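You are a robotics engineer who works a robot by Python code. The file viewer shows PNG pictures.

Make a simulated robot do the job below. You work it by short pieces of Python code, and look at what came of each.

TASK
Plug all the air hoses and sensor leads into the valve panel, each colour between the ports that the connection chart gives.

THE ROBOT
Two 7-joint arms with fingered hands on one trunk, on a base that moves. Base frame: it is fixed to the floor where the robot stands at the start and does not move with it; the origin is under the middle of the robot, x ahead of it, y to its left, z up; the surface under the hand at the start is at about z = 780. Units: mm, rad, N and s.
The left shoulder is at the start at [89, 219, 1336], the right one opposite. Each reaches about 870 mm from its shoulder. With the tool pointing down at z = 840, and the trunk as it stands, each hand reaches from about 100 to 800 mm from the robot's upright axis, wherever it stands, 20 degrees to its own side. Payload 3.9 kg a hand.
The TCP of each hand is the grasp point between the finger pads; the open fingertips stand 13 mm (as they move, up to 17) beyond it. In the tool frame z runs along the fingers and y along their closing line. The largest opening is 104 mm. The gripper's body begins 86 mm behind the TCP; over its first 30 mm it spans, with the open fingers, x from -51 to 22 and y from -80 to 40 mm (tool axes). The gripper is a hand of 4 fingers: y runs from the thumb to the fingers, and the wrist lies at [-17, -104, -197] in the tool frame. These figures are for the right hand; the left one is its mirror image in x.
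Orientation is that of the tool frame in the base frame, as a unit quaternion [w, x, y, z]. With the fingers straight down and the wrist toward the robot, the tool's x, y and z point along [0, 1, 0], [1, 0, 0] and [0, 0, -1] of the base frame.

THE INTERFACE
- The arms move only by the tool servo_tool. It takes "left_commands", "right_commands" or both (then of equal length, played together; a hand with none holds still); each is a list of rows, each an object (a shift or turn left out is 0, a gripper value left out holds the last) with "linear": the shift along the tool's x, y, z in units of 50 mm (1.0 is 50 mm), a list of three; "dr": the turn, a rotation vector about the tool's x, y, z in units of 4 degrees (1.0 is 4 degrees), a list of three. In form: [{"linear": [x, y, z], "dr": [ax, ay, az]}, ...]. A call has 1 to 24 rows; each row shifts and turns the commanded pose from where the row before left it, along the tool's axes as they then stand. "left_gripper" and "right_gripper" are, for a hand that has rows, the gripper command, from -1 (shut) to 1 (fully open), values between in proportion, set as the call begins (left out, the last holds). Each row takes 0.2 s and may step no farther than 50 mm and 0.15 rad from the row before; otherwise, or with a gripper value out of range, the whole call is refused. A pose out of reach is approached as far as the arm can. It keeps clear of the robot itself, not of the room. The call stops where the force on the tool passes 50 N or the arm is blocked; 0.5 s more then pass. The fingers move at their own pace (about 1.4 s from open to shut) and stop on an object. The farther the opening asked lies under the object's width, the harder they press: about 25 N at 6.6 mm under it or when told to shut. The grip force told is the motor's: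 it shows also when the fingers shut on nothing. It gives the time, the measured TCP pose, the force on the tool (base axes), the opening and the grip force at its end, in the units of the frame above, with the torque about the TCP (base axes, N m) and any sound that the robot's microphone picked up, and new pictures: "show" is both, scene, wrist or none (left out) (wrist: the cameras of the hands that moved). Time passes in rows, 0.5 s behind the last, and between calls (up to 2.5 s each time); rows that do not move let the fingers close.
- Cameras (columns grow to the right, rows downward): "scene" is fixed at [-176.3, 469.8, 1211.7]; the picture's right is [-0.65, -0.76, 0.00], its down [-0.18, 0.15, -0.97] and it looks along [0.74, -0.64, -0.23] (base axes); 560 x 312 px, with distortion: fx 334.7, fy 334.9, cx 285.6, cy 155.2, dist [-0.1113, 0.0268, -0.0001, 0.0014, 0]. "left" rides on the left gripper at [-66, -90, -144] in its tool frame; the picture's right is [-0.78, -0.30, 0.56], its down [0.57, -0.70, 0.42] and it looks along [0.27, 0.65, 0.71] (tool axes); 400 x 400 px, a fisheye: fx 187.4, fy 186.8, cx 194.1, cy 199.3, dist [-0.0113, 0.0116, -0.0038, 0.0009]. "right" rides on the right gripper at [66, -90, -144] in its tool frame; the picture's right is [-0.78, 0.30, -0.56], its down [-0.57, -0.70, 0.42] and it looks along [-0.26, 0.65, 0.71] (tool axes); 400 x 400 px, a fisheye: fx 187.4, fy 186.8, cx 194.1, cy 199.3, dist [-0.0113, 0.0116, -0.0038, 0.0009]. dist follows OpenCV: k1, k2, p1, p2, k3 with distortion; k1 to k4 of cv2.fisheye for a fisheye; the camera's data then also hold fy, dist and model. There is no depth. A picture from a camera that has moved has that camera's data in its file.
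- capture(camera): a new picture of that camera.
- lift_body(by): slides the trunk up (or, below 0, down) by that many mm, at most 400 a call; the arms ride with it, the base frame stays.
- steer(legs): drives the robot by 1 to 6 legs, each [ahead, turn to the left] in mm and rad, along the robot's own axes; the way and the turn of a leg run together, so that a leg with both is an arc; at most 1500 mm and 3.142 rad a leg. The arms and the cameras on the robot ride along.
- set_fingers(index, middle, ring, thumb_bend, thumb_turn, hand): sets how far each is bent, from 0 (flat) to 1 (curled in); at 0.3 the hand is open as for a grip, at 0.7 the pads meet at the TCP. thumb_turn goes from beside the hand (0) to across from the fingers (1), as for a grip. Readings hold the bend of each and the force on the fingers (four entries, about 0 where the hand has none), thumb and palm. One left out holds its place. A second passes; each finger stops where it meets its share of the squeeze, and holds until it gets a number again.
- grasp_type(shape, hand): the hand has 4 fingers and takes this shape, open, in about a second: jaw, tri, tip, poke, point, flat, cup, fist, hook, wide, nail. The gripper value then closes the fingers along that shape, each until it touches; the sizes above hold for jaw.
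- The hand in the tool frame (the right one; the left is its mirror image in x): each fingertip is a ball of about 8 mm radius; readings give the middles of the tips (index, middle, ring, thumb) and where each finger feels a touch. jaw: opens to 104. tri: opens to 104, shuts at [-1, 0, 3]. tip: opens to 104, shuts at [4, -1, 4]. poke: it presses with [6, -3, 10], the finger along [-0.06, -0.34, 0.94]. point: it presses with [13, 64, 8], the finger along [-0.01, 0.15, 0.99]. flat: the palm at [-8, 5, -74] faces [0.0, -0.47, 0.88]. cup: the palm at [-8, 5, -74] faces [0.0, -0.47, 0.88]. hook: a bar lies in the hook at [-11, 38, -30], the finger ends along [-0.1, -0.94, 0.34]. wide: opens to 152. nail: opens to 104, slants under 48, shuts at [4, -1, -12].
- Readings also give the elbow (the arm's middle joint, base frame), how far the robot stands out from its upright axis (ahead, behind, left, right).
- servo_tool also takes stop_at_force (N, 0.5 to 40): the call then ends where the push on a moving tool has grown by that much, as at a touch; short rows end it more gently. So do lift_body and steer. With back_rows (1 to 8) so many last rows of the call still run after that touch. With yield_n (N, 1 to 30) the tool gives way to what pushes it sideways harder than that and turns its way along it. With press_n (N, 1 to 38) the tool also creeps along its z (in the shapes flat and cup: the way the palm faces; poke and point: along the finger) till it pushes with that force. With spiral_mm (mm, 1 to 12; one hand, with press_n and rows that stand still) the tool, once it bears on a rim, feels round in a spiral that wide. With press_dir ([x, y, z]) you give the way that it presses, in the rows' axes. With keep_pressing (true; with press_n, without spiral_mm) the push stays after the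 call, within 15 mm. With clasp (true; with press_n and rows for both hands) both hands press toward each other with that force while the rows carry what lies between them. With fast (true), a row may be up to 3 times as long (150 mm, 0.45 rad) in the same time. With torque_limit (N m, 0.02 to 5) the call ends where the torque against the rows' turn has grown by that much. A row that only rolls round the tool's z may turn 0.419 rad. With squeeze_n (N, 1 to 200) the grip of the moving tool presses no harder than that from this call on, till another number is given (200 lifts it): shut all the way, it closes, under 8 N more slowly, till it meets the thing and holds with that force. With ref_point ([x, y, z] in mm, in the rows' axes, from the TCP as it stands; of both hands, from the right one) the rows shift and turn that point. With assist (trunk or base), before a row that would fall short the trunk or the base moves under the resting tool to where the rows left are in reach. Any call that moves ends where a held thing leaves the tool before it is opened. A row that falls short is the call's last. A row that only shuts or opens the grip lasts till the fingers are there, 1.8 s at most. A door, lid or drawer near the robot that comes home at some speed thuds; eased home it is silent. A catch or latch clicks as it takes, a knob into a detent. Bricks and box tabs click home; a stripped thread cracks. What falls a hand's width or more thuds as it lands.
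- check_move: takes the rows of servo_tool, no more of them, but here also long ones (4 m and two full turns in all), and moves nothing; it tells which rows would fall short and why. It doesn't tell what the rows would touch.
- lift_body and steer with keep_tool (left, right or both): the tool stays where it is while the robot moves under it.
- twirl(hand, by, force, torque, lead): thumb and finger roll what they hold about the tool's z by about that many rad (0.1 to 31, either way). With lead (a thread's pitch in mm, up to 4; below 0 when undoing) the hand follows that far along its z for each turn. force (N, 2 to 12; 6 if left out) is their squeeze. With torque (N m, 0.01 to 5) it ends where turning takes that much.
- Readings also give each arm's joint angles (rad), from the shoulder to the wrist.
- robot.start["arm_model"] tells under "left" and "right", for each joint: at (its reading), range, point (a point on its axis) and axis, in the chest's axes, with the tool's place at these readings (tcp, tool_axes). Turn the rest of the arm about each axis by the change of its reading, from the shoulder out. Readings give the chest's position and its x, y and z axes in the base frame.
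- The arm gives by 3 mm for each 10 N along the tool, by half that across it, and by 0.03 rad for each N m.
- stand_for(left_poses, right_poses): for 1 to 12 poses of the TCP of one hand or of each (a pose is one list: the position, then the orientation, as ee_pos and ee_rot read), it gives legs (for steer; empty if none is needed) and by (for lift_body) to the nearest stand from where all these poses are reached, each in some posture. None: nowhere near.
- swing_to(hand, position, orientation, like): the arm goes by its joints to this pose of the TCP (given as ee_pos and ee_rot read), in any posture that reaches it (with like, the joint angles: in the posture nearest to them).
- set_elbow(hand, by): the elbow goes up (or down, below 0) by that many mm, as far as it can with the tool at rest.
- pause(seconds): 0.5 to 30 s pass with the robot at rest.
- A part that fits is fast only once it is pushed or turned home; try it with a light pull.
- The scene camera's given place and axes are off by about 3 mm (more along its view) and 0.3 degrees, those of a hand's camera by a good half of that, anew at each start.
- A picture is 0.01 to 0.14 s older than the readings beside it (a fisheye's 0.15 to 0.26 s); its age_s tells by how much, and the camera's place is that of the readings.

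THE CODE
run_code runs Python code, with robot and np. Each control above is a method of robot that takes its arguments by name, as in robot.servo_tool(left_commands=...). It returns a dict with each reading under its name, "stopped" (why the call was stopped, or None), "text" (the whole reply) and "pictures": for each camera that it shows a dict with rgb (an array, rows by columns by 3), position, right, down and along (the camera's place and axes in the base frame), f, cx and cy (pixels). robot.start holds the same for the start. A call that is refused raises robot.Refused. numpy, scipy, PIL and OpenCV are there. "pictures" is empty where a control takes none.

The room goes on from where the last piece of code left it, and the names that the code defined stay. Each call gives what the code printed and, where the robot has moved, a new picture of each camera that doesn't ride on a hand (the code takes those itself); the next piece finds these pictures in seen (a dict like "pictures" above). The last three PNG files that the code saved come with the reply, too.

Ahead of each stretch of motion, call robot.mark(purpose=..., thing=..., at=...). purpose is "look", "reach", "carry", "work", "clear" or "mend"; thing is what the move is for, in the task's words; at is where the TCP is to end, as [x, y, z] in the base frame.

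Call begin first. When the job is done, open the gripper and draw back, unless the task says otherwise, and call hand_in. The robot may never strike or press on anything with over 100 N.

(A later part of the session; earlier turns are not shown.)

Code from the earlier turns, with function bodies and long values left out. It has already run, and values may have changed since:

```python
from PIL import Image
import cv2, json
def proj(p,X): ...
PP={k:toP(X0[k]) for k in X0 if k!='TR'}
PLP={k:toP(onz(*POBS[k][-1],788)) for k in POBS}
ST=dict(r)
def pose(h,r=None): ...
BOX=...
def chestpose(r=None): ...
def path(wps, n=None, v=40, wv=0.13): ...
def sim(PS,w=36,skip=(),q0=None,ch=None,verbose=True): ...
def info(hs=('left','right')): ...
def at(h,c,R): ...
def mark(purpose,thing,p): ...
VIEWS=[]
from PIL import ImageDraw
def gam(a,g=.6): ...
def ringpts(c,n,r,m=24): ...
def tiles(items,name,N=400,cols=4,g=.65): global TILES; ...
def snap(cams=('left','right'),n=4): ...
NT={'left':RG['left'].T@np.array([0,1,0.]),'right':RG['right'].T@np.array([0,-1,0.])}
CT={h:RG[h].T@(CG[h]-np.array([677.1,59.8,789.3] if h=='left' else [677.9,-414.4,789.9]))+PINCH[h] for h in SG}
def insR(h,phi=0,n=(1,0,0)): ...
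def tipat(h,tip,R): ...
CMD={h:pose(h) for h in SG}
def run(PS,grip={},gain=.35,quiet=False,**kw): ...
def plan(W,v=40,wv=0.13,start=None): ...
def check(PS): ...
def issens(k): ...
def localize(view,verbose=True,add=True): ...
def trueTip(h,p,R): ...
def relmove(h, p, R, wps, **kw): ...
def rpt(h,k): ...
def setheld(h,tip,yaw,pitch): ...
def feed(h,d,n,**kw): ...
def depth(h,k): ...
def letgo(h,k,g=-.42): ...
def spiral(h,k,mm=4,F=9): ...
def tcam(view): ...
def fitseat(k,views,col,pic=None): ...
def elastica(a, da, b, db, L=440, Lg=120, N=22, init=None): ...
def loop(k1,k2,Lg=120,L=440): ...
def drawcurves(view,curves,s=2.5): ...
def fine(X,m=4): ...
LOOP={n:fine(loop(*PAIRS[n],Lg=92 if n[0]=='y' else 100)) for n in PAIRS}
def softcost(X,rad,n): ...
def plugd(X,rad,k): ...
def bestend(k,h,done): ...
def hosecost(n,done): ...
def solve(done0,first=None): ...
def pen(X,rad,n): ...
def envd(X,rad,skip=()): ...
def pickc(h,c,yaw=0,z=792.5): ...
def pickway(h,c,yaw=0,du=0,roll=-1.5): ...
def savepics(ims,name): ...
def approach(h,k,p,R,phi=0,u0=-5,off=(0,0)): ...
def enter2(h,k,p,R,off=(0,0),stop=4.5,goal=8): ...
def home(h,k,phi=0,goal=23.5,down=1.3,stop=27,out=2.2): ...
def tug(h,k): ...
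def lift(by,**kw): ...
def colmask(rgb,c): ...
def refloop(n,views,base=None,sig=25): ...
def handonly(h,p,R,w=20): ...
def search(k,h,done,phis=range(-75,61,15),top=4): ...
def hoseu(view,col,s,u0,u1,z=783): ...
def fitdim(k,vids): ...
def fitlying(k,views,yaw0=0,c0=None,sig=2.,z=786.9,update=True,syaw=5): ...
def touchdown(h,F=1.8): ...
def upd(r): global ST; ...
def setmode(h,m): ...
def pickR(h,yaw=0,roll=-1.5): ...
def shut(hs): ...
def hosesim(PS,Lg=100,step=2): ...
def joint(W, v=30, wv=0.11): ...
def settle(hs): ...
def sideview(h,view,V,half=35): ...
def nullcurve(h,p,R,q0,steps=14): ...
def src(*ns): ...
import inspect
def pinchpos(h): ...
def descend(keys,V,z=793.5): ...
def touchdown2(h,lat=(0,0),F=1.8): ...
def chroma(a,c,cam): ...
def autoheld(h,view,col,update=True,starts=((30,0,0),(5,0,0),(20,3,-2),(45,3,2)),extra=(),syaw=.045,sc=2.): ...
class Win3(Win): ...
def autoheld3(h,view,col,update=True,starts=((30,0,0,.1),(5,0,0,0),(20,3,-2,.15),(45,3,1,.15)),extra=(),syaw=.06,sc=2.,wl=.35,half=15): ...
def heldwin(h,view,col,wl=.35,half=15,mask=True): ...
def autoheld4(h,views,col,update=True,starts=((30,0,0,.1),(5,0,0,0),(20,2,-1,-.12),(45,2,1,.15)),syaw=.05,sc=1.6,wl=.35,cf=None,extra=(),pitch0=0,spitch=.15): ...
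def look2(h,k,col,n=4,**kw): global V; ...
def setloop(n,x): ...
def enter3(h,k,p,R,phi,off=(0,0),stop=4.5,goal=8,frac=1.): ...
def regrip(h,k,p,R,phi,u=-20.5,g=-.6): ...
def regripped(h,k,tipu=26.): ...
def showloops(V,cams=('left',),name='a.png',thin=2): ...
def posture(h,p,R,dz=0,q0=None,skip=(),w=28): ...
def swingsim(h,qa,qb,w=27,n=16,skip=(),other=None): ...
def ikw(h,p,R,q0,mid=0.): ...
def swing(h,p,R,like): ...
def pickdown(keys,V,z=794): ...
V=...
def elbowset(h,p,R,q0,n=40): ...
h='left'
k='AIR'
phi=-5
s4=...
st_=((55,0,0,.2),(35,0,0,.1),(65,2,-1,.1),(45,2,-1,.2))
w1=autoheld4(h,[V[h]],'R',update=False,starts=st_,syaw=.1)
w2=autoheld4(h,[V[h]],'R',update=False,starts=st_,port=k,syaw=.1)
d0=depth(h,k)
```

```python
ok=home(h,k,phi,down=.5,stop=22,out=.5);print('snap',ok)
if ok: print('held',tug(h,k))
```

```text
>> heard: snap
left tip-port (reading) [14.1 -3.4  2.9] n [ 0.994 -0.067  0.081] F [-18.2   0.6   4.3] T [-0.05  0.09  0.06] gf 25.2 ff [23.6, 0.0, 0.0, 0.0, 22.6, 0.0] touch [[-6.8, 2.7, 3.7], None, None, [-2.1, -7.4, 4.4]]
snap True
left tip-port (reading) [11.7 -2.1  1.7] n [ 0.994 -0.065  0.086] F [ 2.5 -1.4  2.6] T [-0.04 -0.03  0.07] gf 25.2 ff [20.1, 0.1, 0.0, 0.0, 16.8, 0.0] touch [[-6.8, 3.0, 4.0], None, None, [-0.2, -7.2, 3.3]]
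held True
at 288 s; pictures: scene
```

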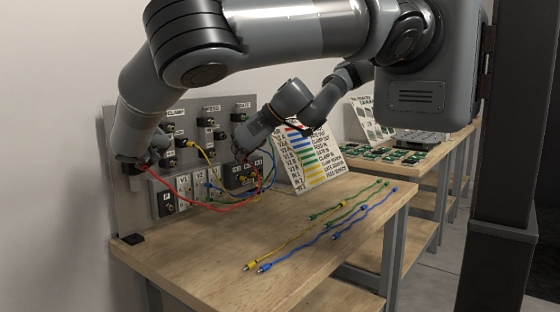

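```python
mark('clear','red air hose plug at AIR',pose(h)[0])
letgo(h,k,g=-.47)
V=snap(('left','right','scene'),n=4);localize(V['left']);localize(V['right'])
ims=fitseat(k,[V['left']],'R');ws=autoheld4('right',[V['right']],'R');savepics(ims+[ws[0].pic(300)],'a.png')
for n_ in ('yC','bG'): refloop(n_,[V['left'],V['right'],V['scene']],base=LOOP[n_],sig=12)
showloops(V,('right',),'b.png')
phi=-27;Rl0=CMD['left'][1];g=pinchpos('left');Rr1=insR('right',phi);A=PP['P']
Wl=[at('left',g+[-16,2,22],Rl0),at('left',[635,130,1035],Rl0),at('left',[590,195,1025],Rl0)]
Wr=[at('right',[550,-115,998],CMD['right'][1]),at('right',[556,-50,990],Rr1),at('right',[590,0,975],Rr1)]
PS=joint({'left':Wl,'right':Wr},v=32,wv=.115);q=sim(PS,w=27);t=check(PS)
ch=chestpose();ch2=(ch[0]+[0,0,-70],ch[1]);st=(Wr[-1][0]+[0,0,-70],Rr1)
PS2={'right':path([st,at('right',[645,2,862],Rr1),tipat('right',A+[-8,0,0],Rr1),tipat('right',A+[24,0,0],Rr1)],v=25)};sim(PS2,w=12,q0=q,ch=ch2,skip=('P','mani'))
```

```text
open 30.6
loc v155 [-0.06  0.55 -0.34  0.09  0.01 -0.01] {'CO': [-0.6, 0.5], 'P': [-1.0, 0.7], 'V1A': [-0.3, 0.8]} rms 0.2
loc v156 [ 0.78  0.26  0.19 -0.07 -0.1   0.04] {'FI': [-0.7, -0.4], 'FO': [-0.4, -1.2], 'FS': [-0.8, 0.0], 'V1A': [0.1, -1.3], 'V3A': [-0.2, -1.4], 'V3B': [0.3, -1.5]} rms 0.5
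AIR front face past port face 0.6 +-0.7 yaw -2.2 pitch 4.0 roll 52 [-0.3  0.4] cost 197
right [156] c [ 3.4  2.3 -1.9] yaw -2.4 pitch 22.9 roll 44 tip [27.4  1.4  8.2] cost 115 | touch [[-0.8, 9.2, -0.8], [-0.1, -4.5, 1.0]] | alt [(116, [27.1, 1.8, 7.9]), (212, [26.3, 1.1, 2.5]), (212, [26.7, 1.4, 4.0])]
yC [  3.  -8. -11.   1.  -3. -10.  -1.   0.  -2.] [[682, -74, 1027], [633, -78, 996], [608, -90, 940], [604, -116, 888], [605, -161, 851], [600, -217, 834], [605, -260, 839], [633, -279, 860], [682, -282, 874]]
bG [ 9. -1.  3. -2.  2. -3.  9.  3.  4.] [[682, -128, 891], [632, -126, 888], [586, -129, 885], [542, -159, 886], [524, -213, 905], [549, -266, 940], [592, -300, 966], [633, -314, 974], [682, -317, 978]]
left n 8 ikerr 0 margin (np.float64(0.74), 6, 4) q [ 0.09  1.76 -0.71  1.77  0.1   0.49  0.3 ] [('AIR', (8.9, 0, 10)), ('air', (27.7, 0, 0)), ('plate', (66.1, 0, 36)), ('Ccyl', (69.6, 0, 2))]
right n 8 ikerr 0 margin (np.float64(0.45), 7, 2) q [ 1.36  0.05 -1.44  1.29  0.84 -1.14  0.07] [('~yC', (55.9, 1, 0)), ('AIR', (70.6, 7, 36)), ('~bG', (102.6, 0, 0)), ('CS', (103.6, 7, 10))]
arm-arm (73, 5)
check: every row is in reach
right n 7 ikerr 36 margin (np.float64(0.16), 5, 2) q [ 1.53 -0.22 -1.85  0.55  1.55 -0.73 -0.33] [('air', (-1.5, 6, 38)), ('~yC', (18.4, 6, 51)), ('CO', (19.0, 6, 48)), ('CS', (21.8, 6, 51))]
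arm-arm (-2, 6)
at 289 s; pictures: scene, a.png, b.png
```

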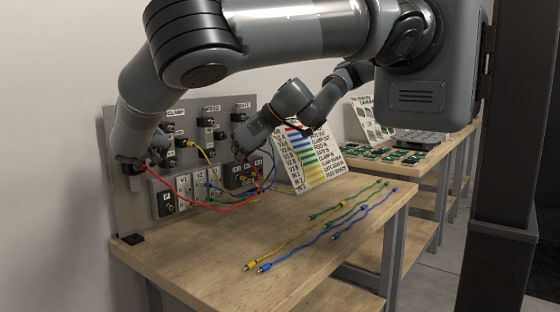

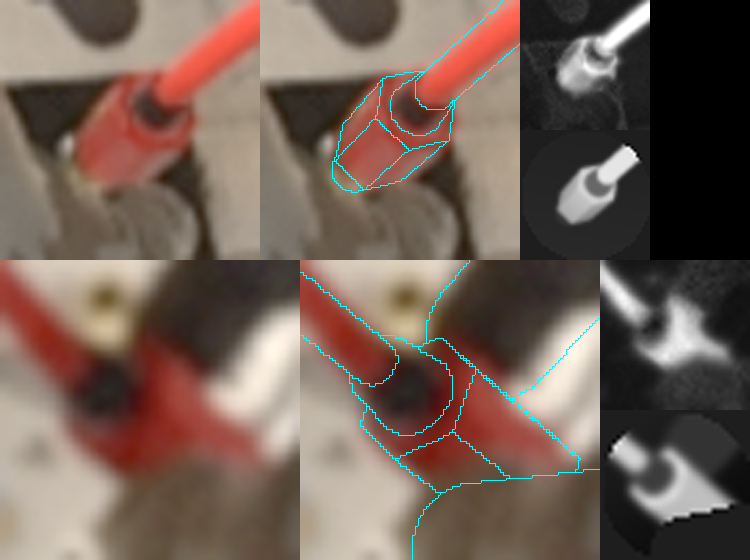

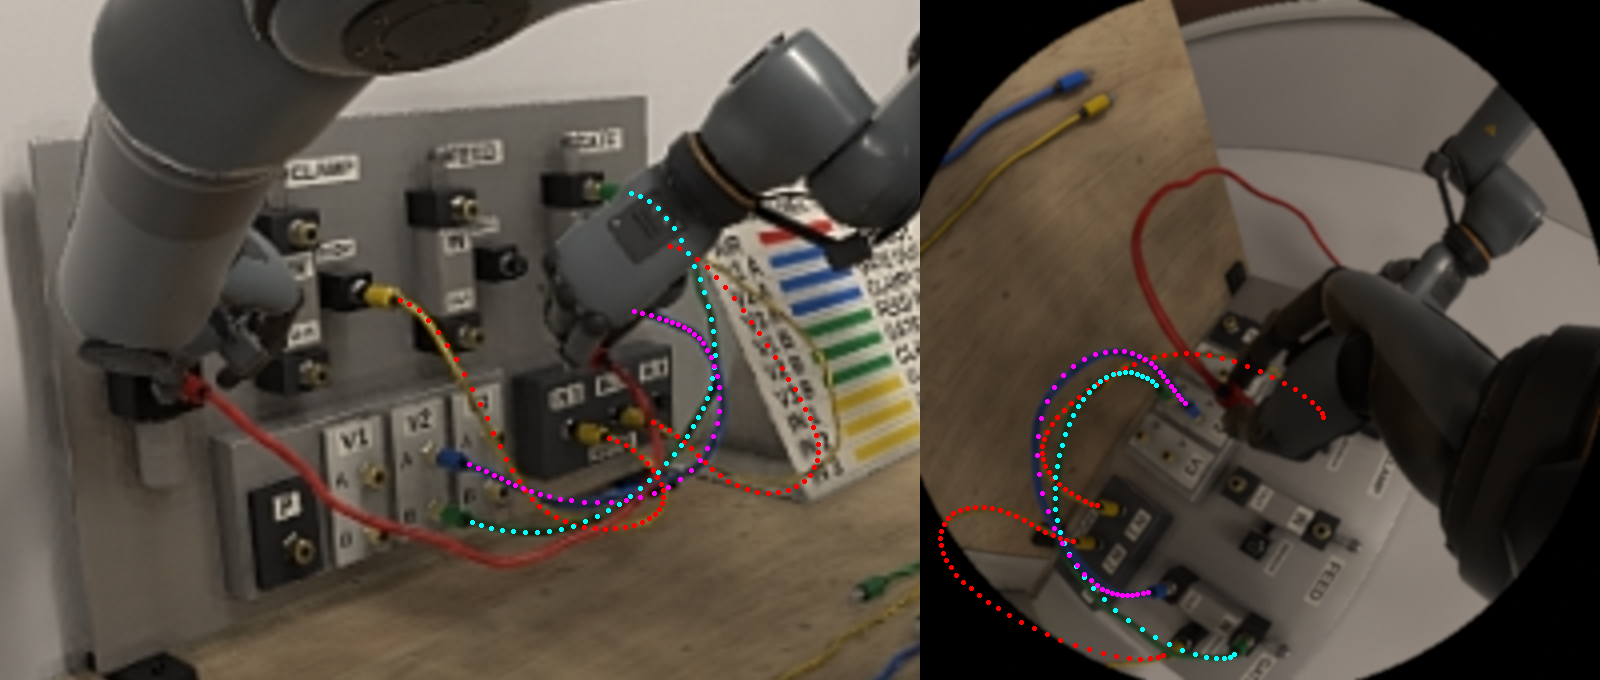

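```python
ctm,ntm=CT['right'].copy(),NT['right'].copy()
setheld('right',[27.5,1.5,1],0,6);phi=-25;Rr1=insR('right',phi)
Wl=[at('left',g+[-16,2,22],Rl0),at('left',[635,135,1035],Rl0),at('left',[600,205,1015],Rl0)]
Wr=[at('right',[550,-118,998],CMD['right'][1]),at('right',[556,-55,988],Rr1),at('right',[600,0,960],Rr1)]
PS=joint({'left':Wl,'right':Wr},v=32,wv=.115);q=sim(PS,w=27);t=check(PS)
st=(Wr[-1][0]+[0,0,-70],Rr1)
PS2={'right':path([st,at('right',[645,2,860],Rr1),tipat('right',A+[-8,0,0],Rr1),tipat('right',A+[24,0,0],Rr1)],v=25)};sim(PS2,w=12,q0=q,ch=ch2,skip=('P','mani'))
if 'every row' in t:
    mark('carry','red air hose, second plug to P',tipat('right',A+[-8,0,0],Rr1)[0])
    r=run(PS);lift(-70)
    h='right';k='P';PS=plan({h:[tipat(h,A+[-22,0,0],Rr1)]},v=25);sim(PS,w=12);r=run(PS);info()
    p,R=look2(h,k,'R',starts=((40,0,0,.35),(30,0,0,.1),(10,2,-1,0),(55,2,1,.2)),spitch=.25)
```

```text
left n 7 ikerr 0 margin (np.float64(0.77), 4, 4) q [ 0.18  1.7  -0.77  1.69  0.02  0.52  0.34] [('AIR', (9.0, 0, 10)), ('air', (27.6, 0, 0)), ('plate', (66.0, 0, 36)), ('Ccyl', (69.6, 0, 2))]
right n 7 ikerr 0 margin (np.float64(0.5), 6, 2) q [ 1.3   0.1  -1.59  1.39  0.44 -1.06  0.23] [('~yC', (50.1, 5, 10)), ('AIR', (75.0, 6, 36)), ('~bG', (102.2, 0, 0)), ('CS', (102.3, 6, 10))]
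arm-arm (92, 4)
check: every row is in reach
right n 6 ikerr 0 margin (np.float64(0.29), 5, 2) q [ 1.32 -0.11 -1.62  0.77  0.65 -0.69 -0.02] [('air', (15.1, 5, 37)), ('~yC', (15.5, 5, 50)), ('AIR', (34.5, 5, 40)), ('V1B', (40.4, 5, 10))]
arm-arm (33, 5)
left end err [-0.3 -1.6 -0.1] [-0.02  0.12 -0.26]
right end err [ 0.4 -0.8  1.4] [ 0.01 -0.06 -0.08]
chest [  53. -233. 1217.]
right n 4 ikerr 0 margin (np.float64(0.4), 3, 2) q [ 1.29 -0.   -1.62  1.06  0.5  -0.84  0.13] [('P', (38.9, 3, 0)), ('~yC', (39.3, 3, 50)), ('mani', (52.4, 3, 36)), ('air', (54.3, 3, 36))]
arm-arm (100, 0)
right end err [-0.3 -0.1  0.3] [-0.16  0.11  0.07]
left pinch [597.7 205.2 944.8] F [ 0.2 -0.5 -0.3] w 31.1 gf 0.1 tips [-9.0, 21.6, 3.9] [0.1, -22.4, 3.0] ff [0.0, 0.0, 0.1, 0.0, 0.0, 0.0] q [ 0.16  1.71 -0.77  1.7   0.04  0.52  0.33]
right pinch [663.3   0.6 856.9] F [-0.1  0.4  0.3] w 11.8 gf 11.3 tips [7.6, 12.1, 2.9] [-1.0, -12.9, 3.6] ff [11.7, 0.0, 0.0, 0.0, 11.7, 0.1] q [ 1.28  0.   -1.6   1.06  0.49 -0.85  0.12]
loc v159 [ 0.45  1.68  0.18 -0.06  0.    0.09] {'CO': [-1.9, -0.0], 'V1A': [-1.9, -0.5], 'V1B': [-1.8, -0.6], 'V3A': [-2.5, -0.5]} rms 0.2
right [159] c [ 3.7  0.2 -3.2] yaw 3.6 pitch 21.8 roll 50 tip [27.8  1.7  6.5] cost 72 | touch [[-0.3, 8.3, 0.6], [0.1, -6.5, 0.6]] | alt [(176, [27.4, 0.2, -1.2]), (177, [27.6, 0.4, -1.1]), (179, [28.0, 0.1, -1.2])]
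tip-port [-20.9   4.1   5.3] [0.961 0.171 0.219]
at 294 s; pictures: scene, a.png
```

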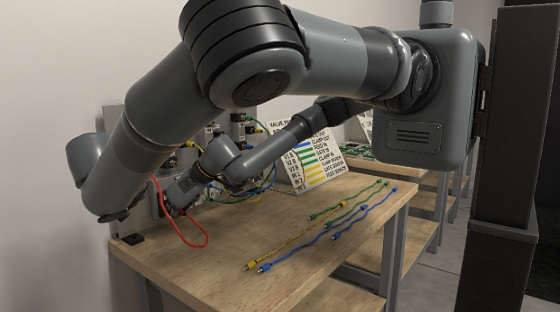

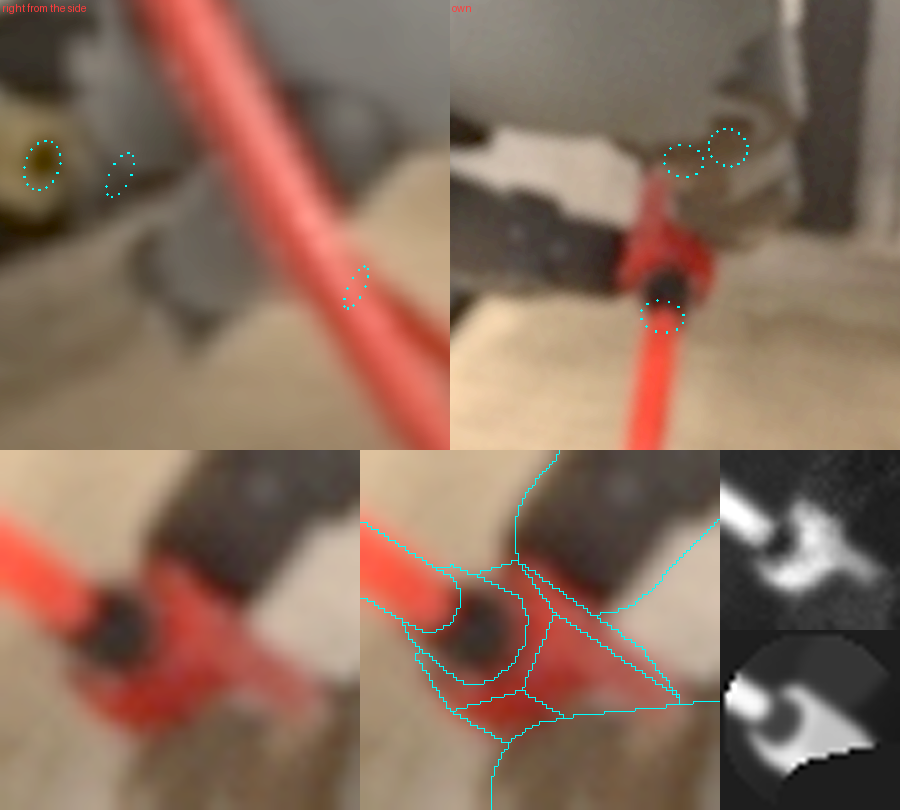

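```python
ctm,ntm=CT[h].copy(),NT[h].copy()
for comp in (10,16,22):
    for ph in (-10,-18,-25):
        setheld(h,[27.8,1.7,-3.2+26*np.sin(np.radians(comp))],3,comp);R_=insR(h,ph)
        print(comp,ph,posture(h,*tipat(h,A+[17,0,0],R_),q0=ST[h+'_joint angles'],skip=('P','mani'),w=12)[1],'cmd',posture(h,*tipat(h,A+[25,0,0],R_),q0=ST[h+'_joint angles'],skip=('P','mani'),w=12)[1][:10])
CT[h],NT[h]=ctm,ntm;print(BOX)
```

```text
10 -10 e0 m0.44 [1.2, 0.0, -1.5, 1.0, 0.4, -0.6, 0.3] [(-9, '~yC', 50), (18, 'air', 36), (36, 'CO', 41)] cmd e0 m0.42 [
10 -18 e0 m0.36 [1.3, -0.0, -1.6, 0.9, 0.6, -0.7, 0.2] [(9, '~yC', 50), (15, 'air', 36), (35, 'AIR', 40)] cmd e0 m0.33 [
10 -25 e0 m0.25 [1.4, -0.1, -1.7, 0.7, 0.8, -0.7, 0.1] [(16, 'air', 36), (26, '~yC', 50), (30, 'AIR', 40)] cmd e0 m0.22 [
16 -10 e0 m0.42 [1.3, 0.0, -1.5, 0.9, 0.6, -0.6, 0.2] [(-12, '~yC', 50), (15, 'air', 36), (23, 'CS', 50)] cmd e0 m0.40 [
16 -18 e0 m0.32 [1.4, -0.1, -1.6, 0.8, 0.8, -0.7, 0.1] [(8, '~yC', 50), (10, 'air', 37), (31, 'AIR', 40)] cmd e0 m0.29 [
16 -25 e0 m0.17 [1.5, -0.2, -1.8, 0.6, 1.1, -0.7, -0.1] [(9, 'air', 37), (25, 'AIR', 41), (26, '~yC', 50)] cmd e0 m0.08 [
22 -10 e0 m0.39 [1.3, -0.0, -1.5, 0.9, 0.9, -0.6, 0.0] [(-14, '~yC', 50), (9, 'CS', 50), (11, 'air', 37)] cmd e0 m0.36 [
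22 -18 e0 m0.25 [1.4, -0.1, -1.6, 0.7, 1.1, -0.7, -0.1] [(4, 'air', 37), (7, '~yC', 51), (20, 'CS', 50)] cmd e0 m0.20 [
22 -25 e10 m0.10 [1.5, -0.3, -1.9, 0.5, 1.5, -0.7, -0.2] [(3, 'air', 37), (21, 'AIR', 41), (27, '~yC', 51)] cmd e22 m0.03 
{'table': [285, 800, -880, 150, 740, 780], 'plate': [767, 777, -437, 115, 780, 1152], 'wall': [830, 900, -2000, 1000, 0, 2500], 'air': [728, 770, 45, 95, 925, 1062], 'mani': [728, 770, -222, 25, 820, 935], 'inblk': [729, 770, -427, -253, 845, 925], 'footR': [725, 770, -425, -385, 780, 790], 'footL': [725, 770, 70, 110, 780, 790], 'Ccyl': [727, 770, np.float64(-50.6333105707201), np.float64(-12.633310570720095), 962, 1125], 'Csens': [728, 770, np.float64(-94.6333105707201), np.float64(-66.6333105707201), 1016, 1044], 'Fcyl': [727, 770, np.float64(-192.56549437703163), np.float64(-154.56549437703163), 962, 1125], 'Fsens': [728, 770, np.float64(-236.56549437703163), np.float64(-208.56549437703163), 1016, 1044], 'Gcyl': [727, 770, np.float64(-337.13967455409653), np.float64(-299.13967455409653), 962, 1125], 'Gsens': [728, 770, np.float64(-381.13967455409653), np.float64(-353.13967455409653), 1016, 1044]}
at 294 s; pictures: none, as the robot has not moved
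```

```python
phi=-18
setheld(h,[27.8,1.7,-3.2+26*np.sin(np.radians(16))],3,16);R_=insR(h,phi);CT[h],NT[h]=ctm,ntm
PS=relmove(h,p,R,[tipat(h,A+[-7,0,0],R_)],v=10,wv=.06);r=run(PS,gain=0);info([h])
stR=((50,0,0,.38),(35,0,0,.3),(60,2,1,.45))
p,R=look2(h,k,'R',starts=stR,pitch0=.35,spitch=.2)
```

```text
right end err [-0.1 -1.3  1.3] [ 0.26  0.12 -0.03]
right pinch [677.2  -1.4 856.6] F [-0.5  0.1 -0.5] w 12.0 gf 11.5 tips [7.6, 12.1, 2.9] [0.4, -12.7, 3.1] ff [10.8, 0.0, 0.0, 0.0, 11.0, 0.1] q [ 1.27 -0.01 -1.51  0.98  0.63 -0.8   0.12]
loc v161 [ 0.14  0.21  0.44 -0.03 -0.01  0.01] {'V1A': [-0.3, -0.7], 'V1B': [-0.3, -0.5]} rms 0.2
right [161] c [ 1.4  1.2 -1.7] yaw 0.4 pitch 25.2 roll 64 tip [24.9  1.4  9.3] cost 85 | touch [[-0.8, 8.1, 0.7], [0.9, -6.2, 0.4]] | alt [(85, [24.9, 1.1, 9.7]), (85, [24.9, 1.1, 9.6])]
tip-port [-9.2 -1.8  4.8] [0.986 0.005 0.165]
at 296 s; pictures: scene, a.png
```

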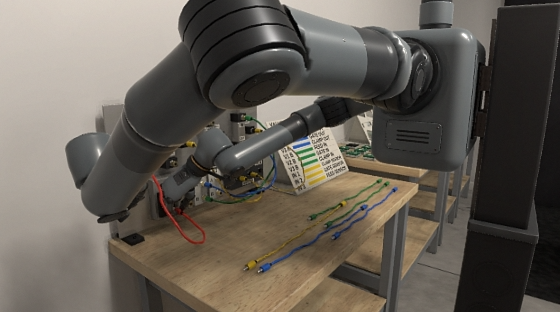

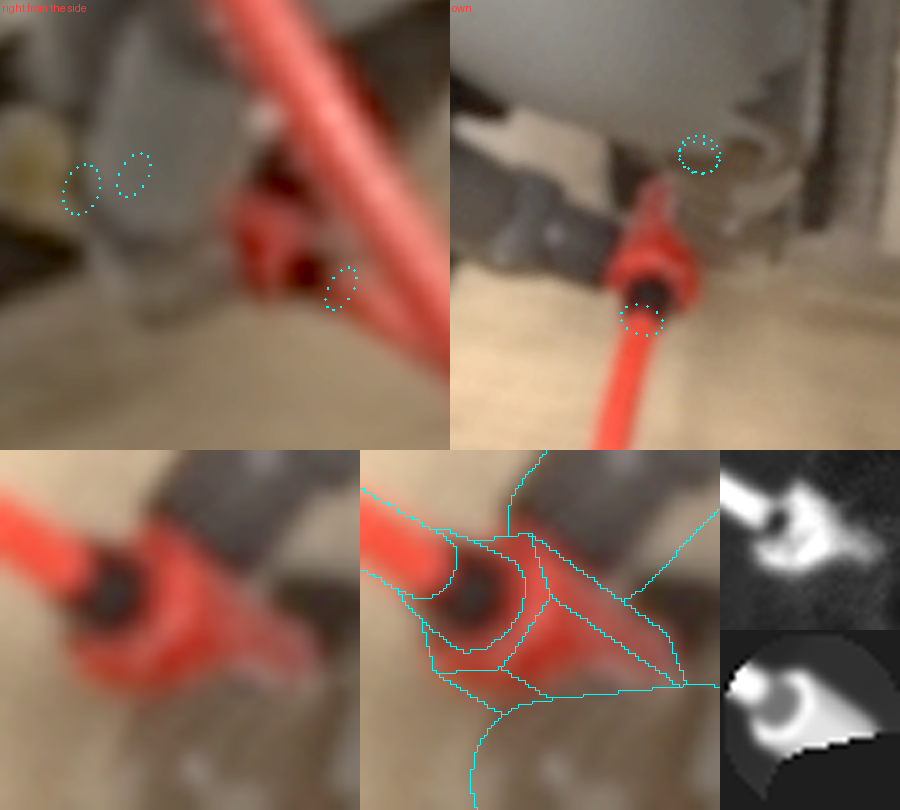

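```python
mark('work','red air hose plug into P',tipat(h,PP[k]+[13,0,0],R)[0])
t,n=trueTip(h,p,R);d=t-PP[k];pc,Rc=CMD[h];lat=np.array([0,-d[1]-.2,-d[2]+.3])
us=[-7,-4.5,-2.5,-.5,1.5,3.5,5.5,7.5];poses=[]
for i,u_ in enumerate(us):
    poses.append((pc+lat*min(1,(i+1)/2)+[u_-d[0],0,0]+np.array([0,n[1],n[2]])*26*.75*np.clip((u_-2.5)/5,0,1),Rc))
r=run({h:poses},gain=0,quiet=True,stop_at_force=4.5);rpt(h,k)
p,R=look2(h,k,'R',starts=stR,pitch0=.35,spitch=.2)
```

```text
>> stopped in row 8 (right hand): the force on the tool changed by as much as was asked; the commanded pose now lies on the row's line, as far along as the tool got
right tip-port (reading) [-2.2  0.8 -1.1] n [0.986 0.006 0.164] F [-3.4 -0.9  0.7] T [ 0.02  0.03 -0.05] gf 23.6 ff [20.6, 0.1, 0.0, 0.1, 21.4, 0.0] touch [[6.2, 6.8, 2.7], None, None, [1.7, -6.4, 3.3]]
loc v163 [ 0.26  0.77  0.31 -0.03 -0.    0.03] {'V1A': [-1.0, -0.5], 'V1B': [-0.9, -0.6]} rms 0.2
right [163] c [ 3.   1.4 -0.2] yaw 1.5 pitch 24.4 roll 2 tip [26.7  2.1 10.5] cost 68 | touch [[-1.1, 8.1, 0.5], [0.3, -5.8, 0.8]] | alt [(68, [26.1, 2.0, 11.2]), (68, [27.0, 2.5, 9.7])]
tip-port [ 0.1  2.4 -0.3] [0.989 0.02  0.145]
at 298 s; pictures: scene, a.png
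```

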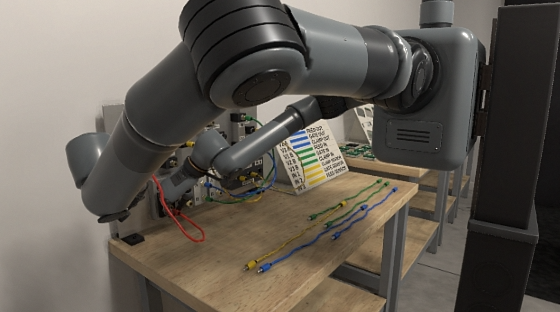

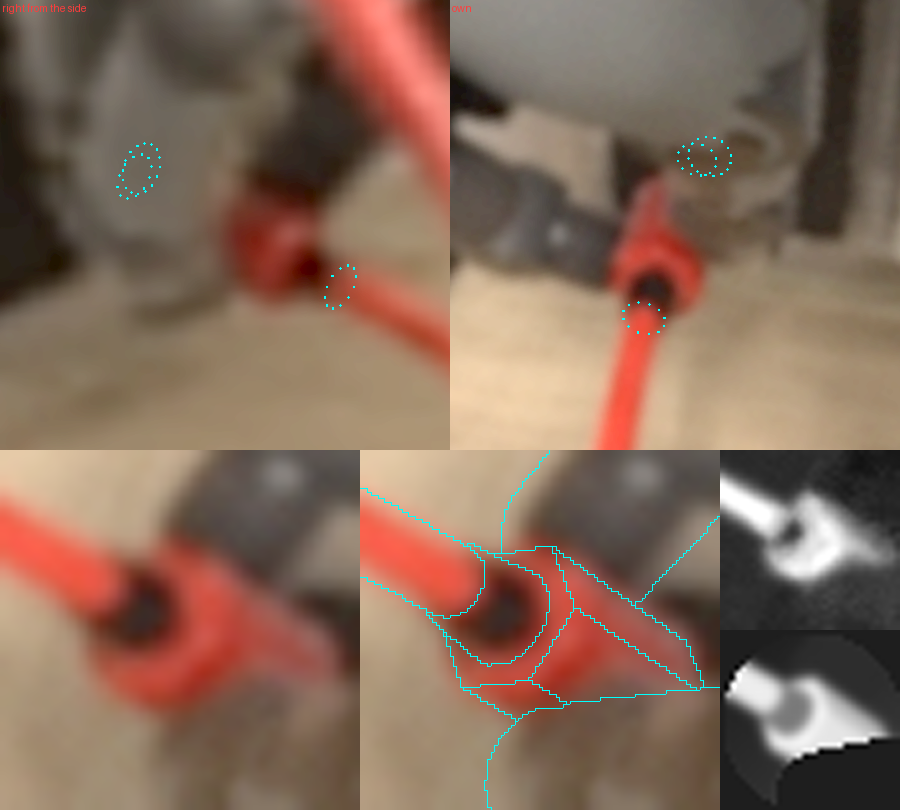

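```python
pc,Rc=CMD[h]
r=run({h:[(pc+d,Rc) for d in np.array([[-1,-1.2,0],[-.8,-2.4,.3],[.8,-2.6,.7],[2.8,-2.6,1.6],[5,-2.6,2.6],[7,-2.6,3.3]])]},gain=0,quiet=True,stop_at_force=5);rpt(h,k)
p,R=look2(h,k,'R',starts=stR,pitch0=.35,spitch=.2)
```

```text
>> stopped in row 6 (right hand): the force on the tool changed by as much as was asked; the commanded pose now lies on the row's line, as far along as the tool got
right tip-port (reading) [-0.1  1.2 -0.5] n [0.99  0.022 0.141] F [-3.3  0.  -0.6] T [0.   0.   0.02] gf 25.0 ff [23.8, 0.1, 0.0, 0.0, 23.4, 0.0] touch [[5.7, 6.6, 2.9], None, None, [1.2, -7.3, 3.1]]
loc v165 [ 0.09  0.87  0.07 -0.01  0.    0.02] {'V1A': [-1.0, -0.2], 'V1B': [-1.0, -0.1]} rms 0.2
right [165] c [2.  0.9 0.3] yaw 4.1 pitch 22.5 roll 59 tip [26.   2.6 10.3] cost 78 | touch [[-0.6, 7.8, 0.7], [0.4, -6.8, 1.1]] | alt [(79, [26.0, 1.9, 10.8]), (79, [26.9, 2.8, 10.7])]
tip-port [-0.7  2.6 -0.7] [0.994 0.051 0.097]
at 300 s; pictures: scene, a.png
```

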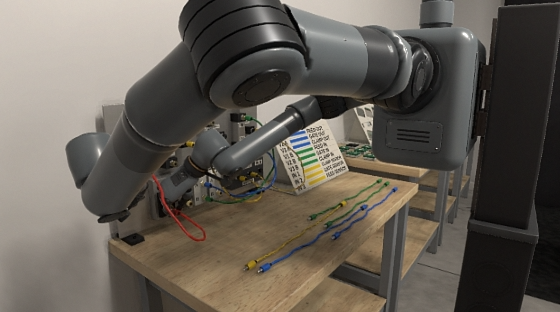

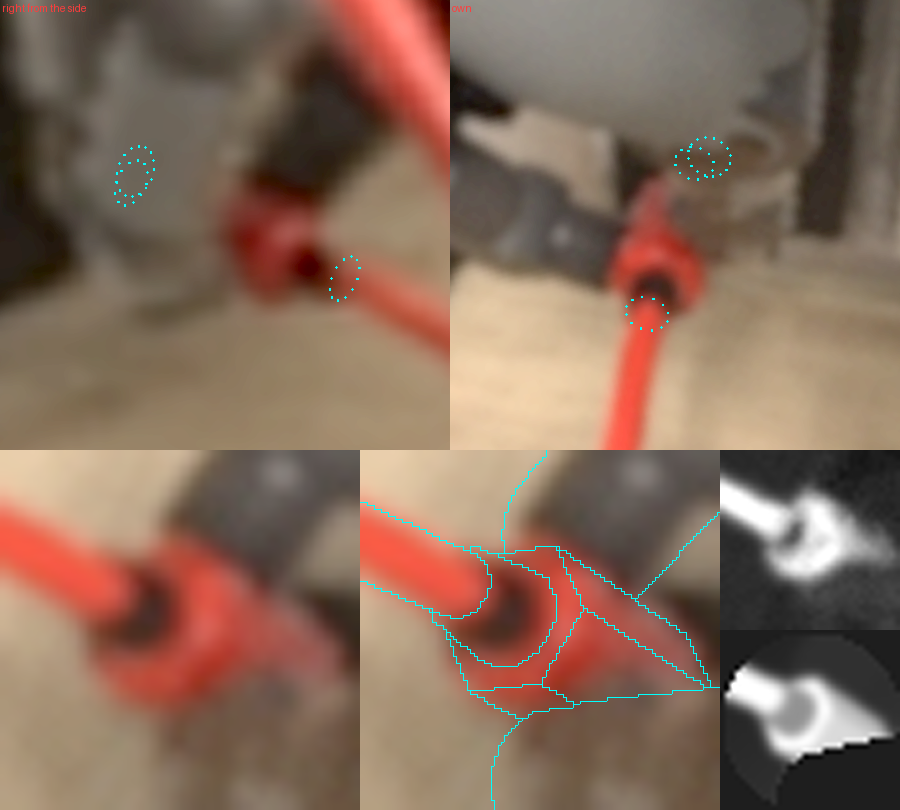

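```python
pc,Rc=CMD[h]
r=run({h:[(pc+d,Rc) for d in np.array([[-3.5,-.5,0],[-4,-2.8,.9],[-4,-2.8,.9]])]},gain=0,quiet=True);rpt(h,k)
p,R=look2(h,k,'R',starts=stR,pitch0=.35,spitch=.2)
```

```text
right tip-port (reading) [-1.5 -0.1 -0. ] n [0.994 0.048 0.099] F [-0.6  0.1 -1.2] T [-0.01  0.    0.02] gf 11.0 ff [10.9, 0.0, 0.0, 0.1, 10.9, 0.1] touch [[6.9, 8.4, 3.0], None, None, [3.5, -7.2, 2.2]]
loc v167 [-0.01  1.25 -0.39  0.    0.01  0.02] {'V1A': [-1.4, 0.4], 'V1B': [-1.3, 0.4]} rms 0.2
right [167] c [ 3.2  1.6 -2.9] yaw -3.2 pitch 23.6 roll 68 tip [27.   0.3  7.5] cost 71 | touch [[-1.1, 9.8, 0.1], [-1.8, -6.1, 0.1]] | alt [(71, [27.0, 0.7, 7.3]), (71, [27.1, 0.9, 6.3])]
tip-port [-1.5 -2.  -2.5] [ 0.987 -0.056  0.154]
at 302 s; pictures: scene, a.png
```

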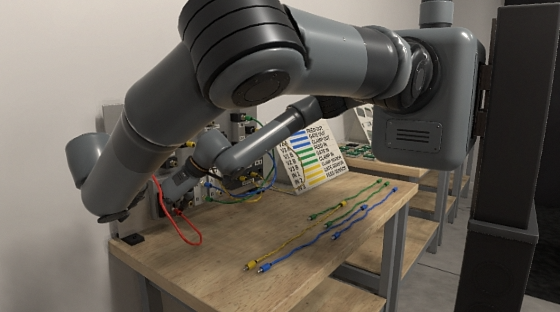

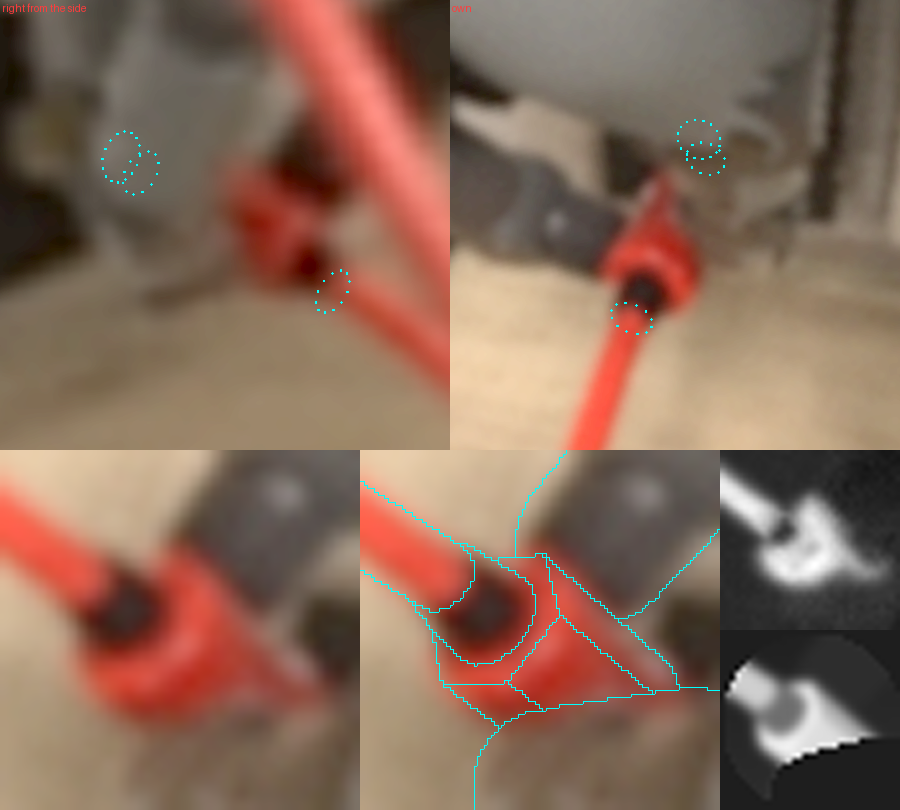

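```python
setheld(h,[26.8,1.2,7.9],0.5,23.4);pc,Rc=CMD[h]
r=run({h:[(pc+d,Rc) for d in np.array([[0,.2,1.6],[0,.3,2.6],[1.5,.3,2.6],[3.5,.3,2.7],[5.5,.3,3.3],[7.5,.3,4.3],[9.5,.3,5.3]])]},gain=0,quiet=True,stop_at_force=5);rpt(h,k)
p,R=look2(h,k,'R',starts=stR,pitch0=.35,spitch=.2)
```

```text
right tip-port (reading) [ 4.7 -1.4  3.6] n [0.992 0.001 0.128] F [-5.1 -1.2 -2.2] T [ 0.    0.05 -0.02] gf 25.6 ff [16.1, 0.0, 0.1, 0.0, 16.3, 0.0] touch [[6.9, 7.0, 3.5], None, None, [2.2, -7.1, 2.8]]
loc v169 [ 0.61  2.23  0.9  -0.06 -0.01  0.06] {'V1A': [-2.6, -1.3], 'V1B': [-2.5, -1.5]} rms 0.3
right [169] c [ 3.4  0.8 -3.1] yaw 4.5 pitch 18.5 roll 63 tip [28.   2.7  5.1] cost 60 | touch [[-0.9, 8.5, -0.5], [-0.5, -6.3, 0.7]] | alt [(60, [27.6, 2.6, 5.8]), (60, [27.9, 2.6, 5.2])]
tip-port [5.8 1.4 1.2] [0.999 0.038 0.026]
at 304 s; pictures: scene, a.png
```

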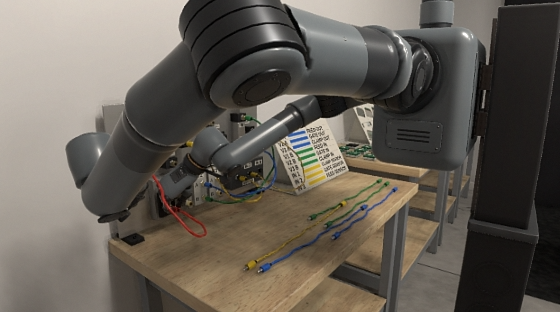

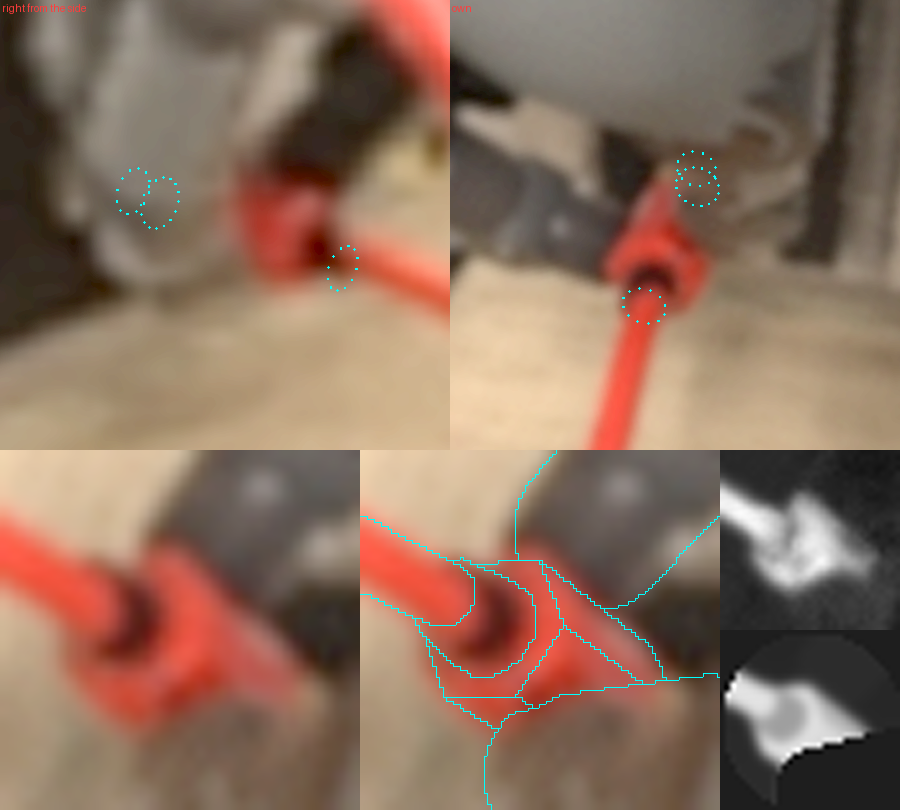

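```python
ok=home(h,k,phi,down=.9,out=1.2);print('snap',ok)
if ok: print('held',tug(h,k))
```

```text
>> heard: snap
right tip-port (reading) [15.9  1.   0.6] n [0.999 0.038 0.02 ] F [-16.5  -3.3   0.9] T [-0.02  0.1  -0.05] gf 25.1 ff [22.1, 0.0, 0.0, 0.0, 25.2, 0.0] touch [[6.8, 5.7, 3.9], None, None, [1.9, -7.7, 4.7]]
snap True
right tip-port (reading) [13.7 -0.8 -1.3] n [0.999 0.036 0.031] F [2.6 3.6 1.5] T [ 0.08 -0.03 -0.06] gf 25.4 ff [24.1, 0.0, 0.0, 0.0, 19.7, 0.0] touch [[5.8, 7.1, 3.2], None, None, [0.2, -5.9, 2.2]]
held True
at 307 s; pictures: scene
```

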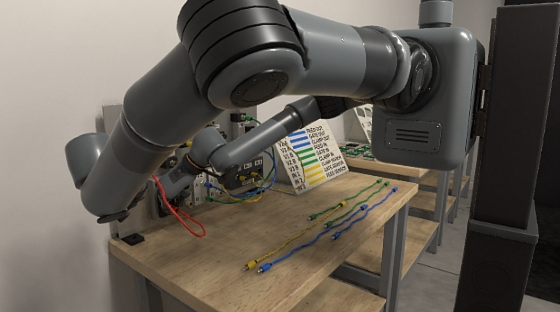

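```python
mark('clear','red air hose plug at P',pose(h)[0])
letgo(h,k,g=-.47);DONE=['y0','yC','gG','bG','r']
V=snap(('left','right','scene'),n=4);localize(V['left']);localize(V['right'])
refloop('r',[V['left'],V['right'],V['scene']],sig=35)
showloops(V,('left',),'a.png')
def ortho(view,u=(280,520),s=(60,-860),z=783,sc=1.7):
    cam=tcam(view);U=np.arange(u[1],u[0],-1/sc);S=np.arange(s[0],s[1],-1/sc);SS,UU=np.meshgrid(S,U)
    X=np.c_[UU.ravel(),SS.ravel(),np.full(UU.size,z)];uv=proj(cam,X).astype(np.float32);bad=((X-cam['position'])@cam['along']<-20)
    uv[bad]=-9;a=cv2.remap(cam['rgb'],uv[:,0].reshape(UU.shape),uv[:,1].reshape(UU.shape),cv2.INTER_CUBIC)
    im=Image.fromarray(gam(a.astype(float),.7));d=ImageDraw.Draw(im)
    for uu in range(300,u[1],50): d.line([(0,(u[1]-uu)*sc),(12,(u[1]-uu)*sc)],fill=(255,255,255));d.text((14,(u[1]-uu)*sc-5),str(uu),fill=(255,255,255))
    for ss in range(0,s[1],-100): d.line([((s[0]-ss)*sc,0),((s[0]-ss)*sc,10)],fill=(255,255,255));d.text(((s[0]-ss)*sc+2,10),str(ss),fill=(255,255,255))
    for key in ['G2L','G3L','B3L','B2L','Y3L','G2R','G3R','B3R','B2R','Y3R']:
        x,y=(s[0]-PLP[key][1])*sc,(u[1]-PLP[key][0])*sc;d.ellipse([x-2,y-2,x+2,y+2],fill=(0,255,255))
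    return np.array(im)
savepics([ortho(V['scene']),ortho(VIEWS[0]) if VIEWS[0]['cam']=='scene' else ortho(V['scene'])],'b.png')
print([(v['id'],v['cam'],v['position'].round().astype(int).tolist()) for v in VIEWS[:16]])
print(robot.start.get('stands out'),robot.start['text'][:1500])
```

```text
open 26.8
loc v170 [ 0.13  0.33  0.37 -0.1  -0.03  0.06] {'CI': [-1.1, -1.2], 'CO': [-1.0, -0.7]} rms 0.4
loc v171 [ 0.56  1.21  0.83 -0.05 -0.01  0.04] {'V1A': [-1.5, -1.2], 'V1B': [-1.4, -1.4]} rms 0.2
r [-16. -24.   7. -12.  15. -22.  -0.   2.   1.] [[682, 79, 995], [624, 87, 974], [570, 97, 932], [532, 92, 892], [519, 65, 858], [540, 24, 834], [585, -3, 833], [631, -4, 844], [682, 1, 854]]
[(0, 'scene', [-70, 497, 1212]), (1, 'left', [455, -156, 1421]), (2, 'right', [207, -405, 1425]), (3, 'left', [532, -270, 1422]), (4, 'right', [355, -572, 1425]), (5, 'left', [456, -38, 1091]), (6, 'right', [457, -420, 1092]), (7, 'left', [456, -40, 1004]), (8, 'right', [457, -422, 1003]), (9, 'left', [569, -90, 861]), (10, 'right', [569, -262, 864]), (11, 'left', [584, -92, 827]), (12, 'right', [595, -254, 827]), (13, 'left', [583, -93, 826]), (14, 'right', [597, -254, 830]), (15, 'left', [582, -92, 827])]
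[644.0, 235.0, 381.0, 552.0] time: 0.0
left_ee_pos: [566.3, 12.6, 1279.9]
left_ee_rot: [0.0, 0.707, 0.707, 0.0]
left_force: [0.2, -0.5, 0.2]
left_ft_torque: [-0.01, 0.01, 0.0]
left_grip_width: 103.4
left_grip_force: 0.1
left_shape: jaw
left_bend: [0.3, 0.3, 0.3, 0.3, 0.98]
left_finger forces: [0.0, 0.1, 0.1, 0.0, 0.0, 0.0]
left_fingertips: [[-12.2, 59.0, 3.2], [11.6, 60.4, 4.3], [36.0, 60.4, 0.2], [-0.2, -59.2, 1.6]]
left_joint angles: [1.243, 0.63, -0.756, 1.962, 0.855, -1.887, 1.225]
left_elbow: [362.9, 313.5, 1291.0]
right_ee_pos: [379.9, -416.8, 1280.2]
right_ee_rot: [0.0, 0.707, 0.707, 0.0]
right_force: [0.7, 0.6, -0.1]
right_ft_torque: [0.01, -0.02, 0.0]
right_grip_width: 103.8
right_grip_force: 0.0
right_shape: jaw
right_bend: [0.3, 0.3, 0.3, 0.3, 0.98]
right_finger forces: [0.1, 0.0, 0.1, 0.0, 0.0, 0.0]
right_fingertips: [[12.2, 58.9, 3.3], [-11.2, 60.5, 3.9], [-34.7, 59.0, -0.7], [0.0, -60.5, 0.9]]
right_joint angles: [-0.003, 0.988, 0.827, 2.431, 1.326, -1.965, 0.412]
right_elbow: [90.7, -478.2, 1183.2]
trunk travel left (down, up): [-775.0, 165.0]
robot x, y, heading: [-0.3, -2.3, 0.001]
stands out: [644.0, 235.0, 381.0, 552.0]
chest position: [-0.7, -0.5, 1322.0]
chest axes: [[1.0, 0.0, -0.0002], [0.0, 1.0, 0.0001], [0.0002, -0.0001, 1.0]]
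at 308 s; pictures: scene, a.png, b.png
```

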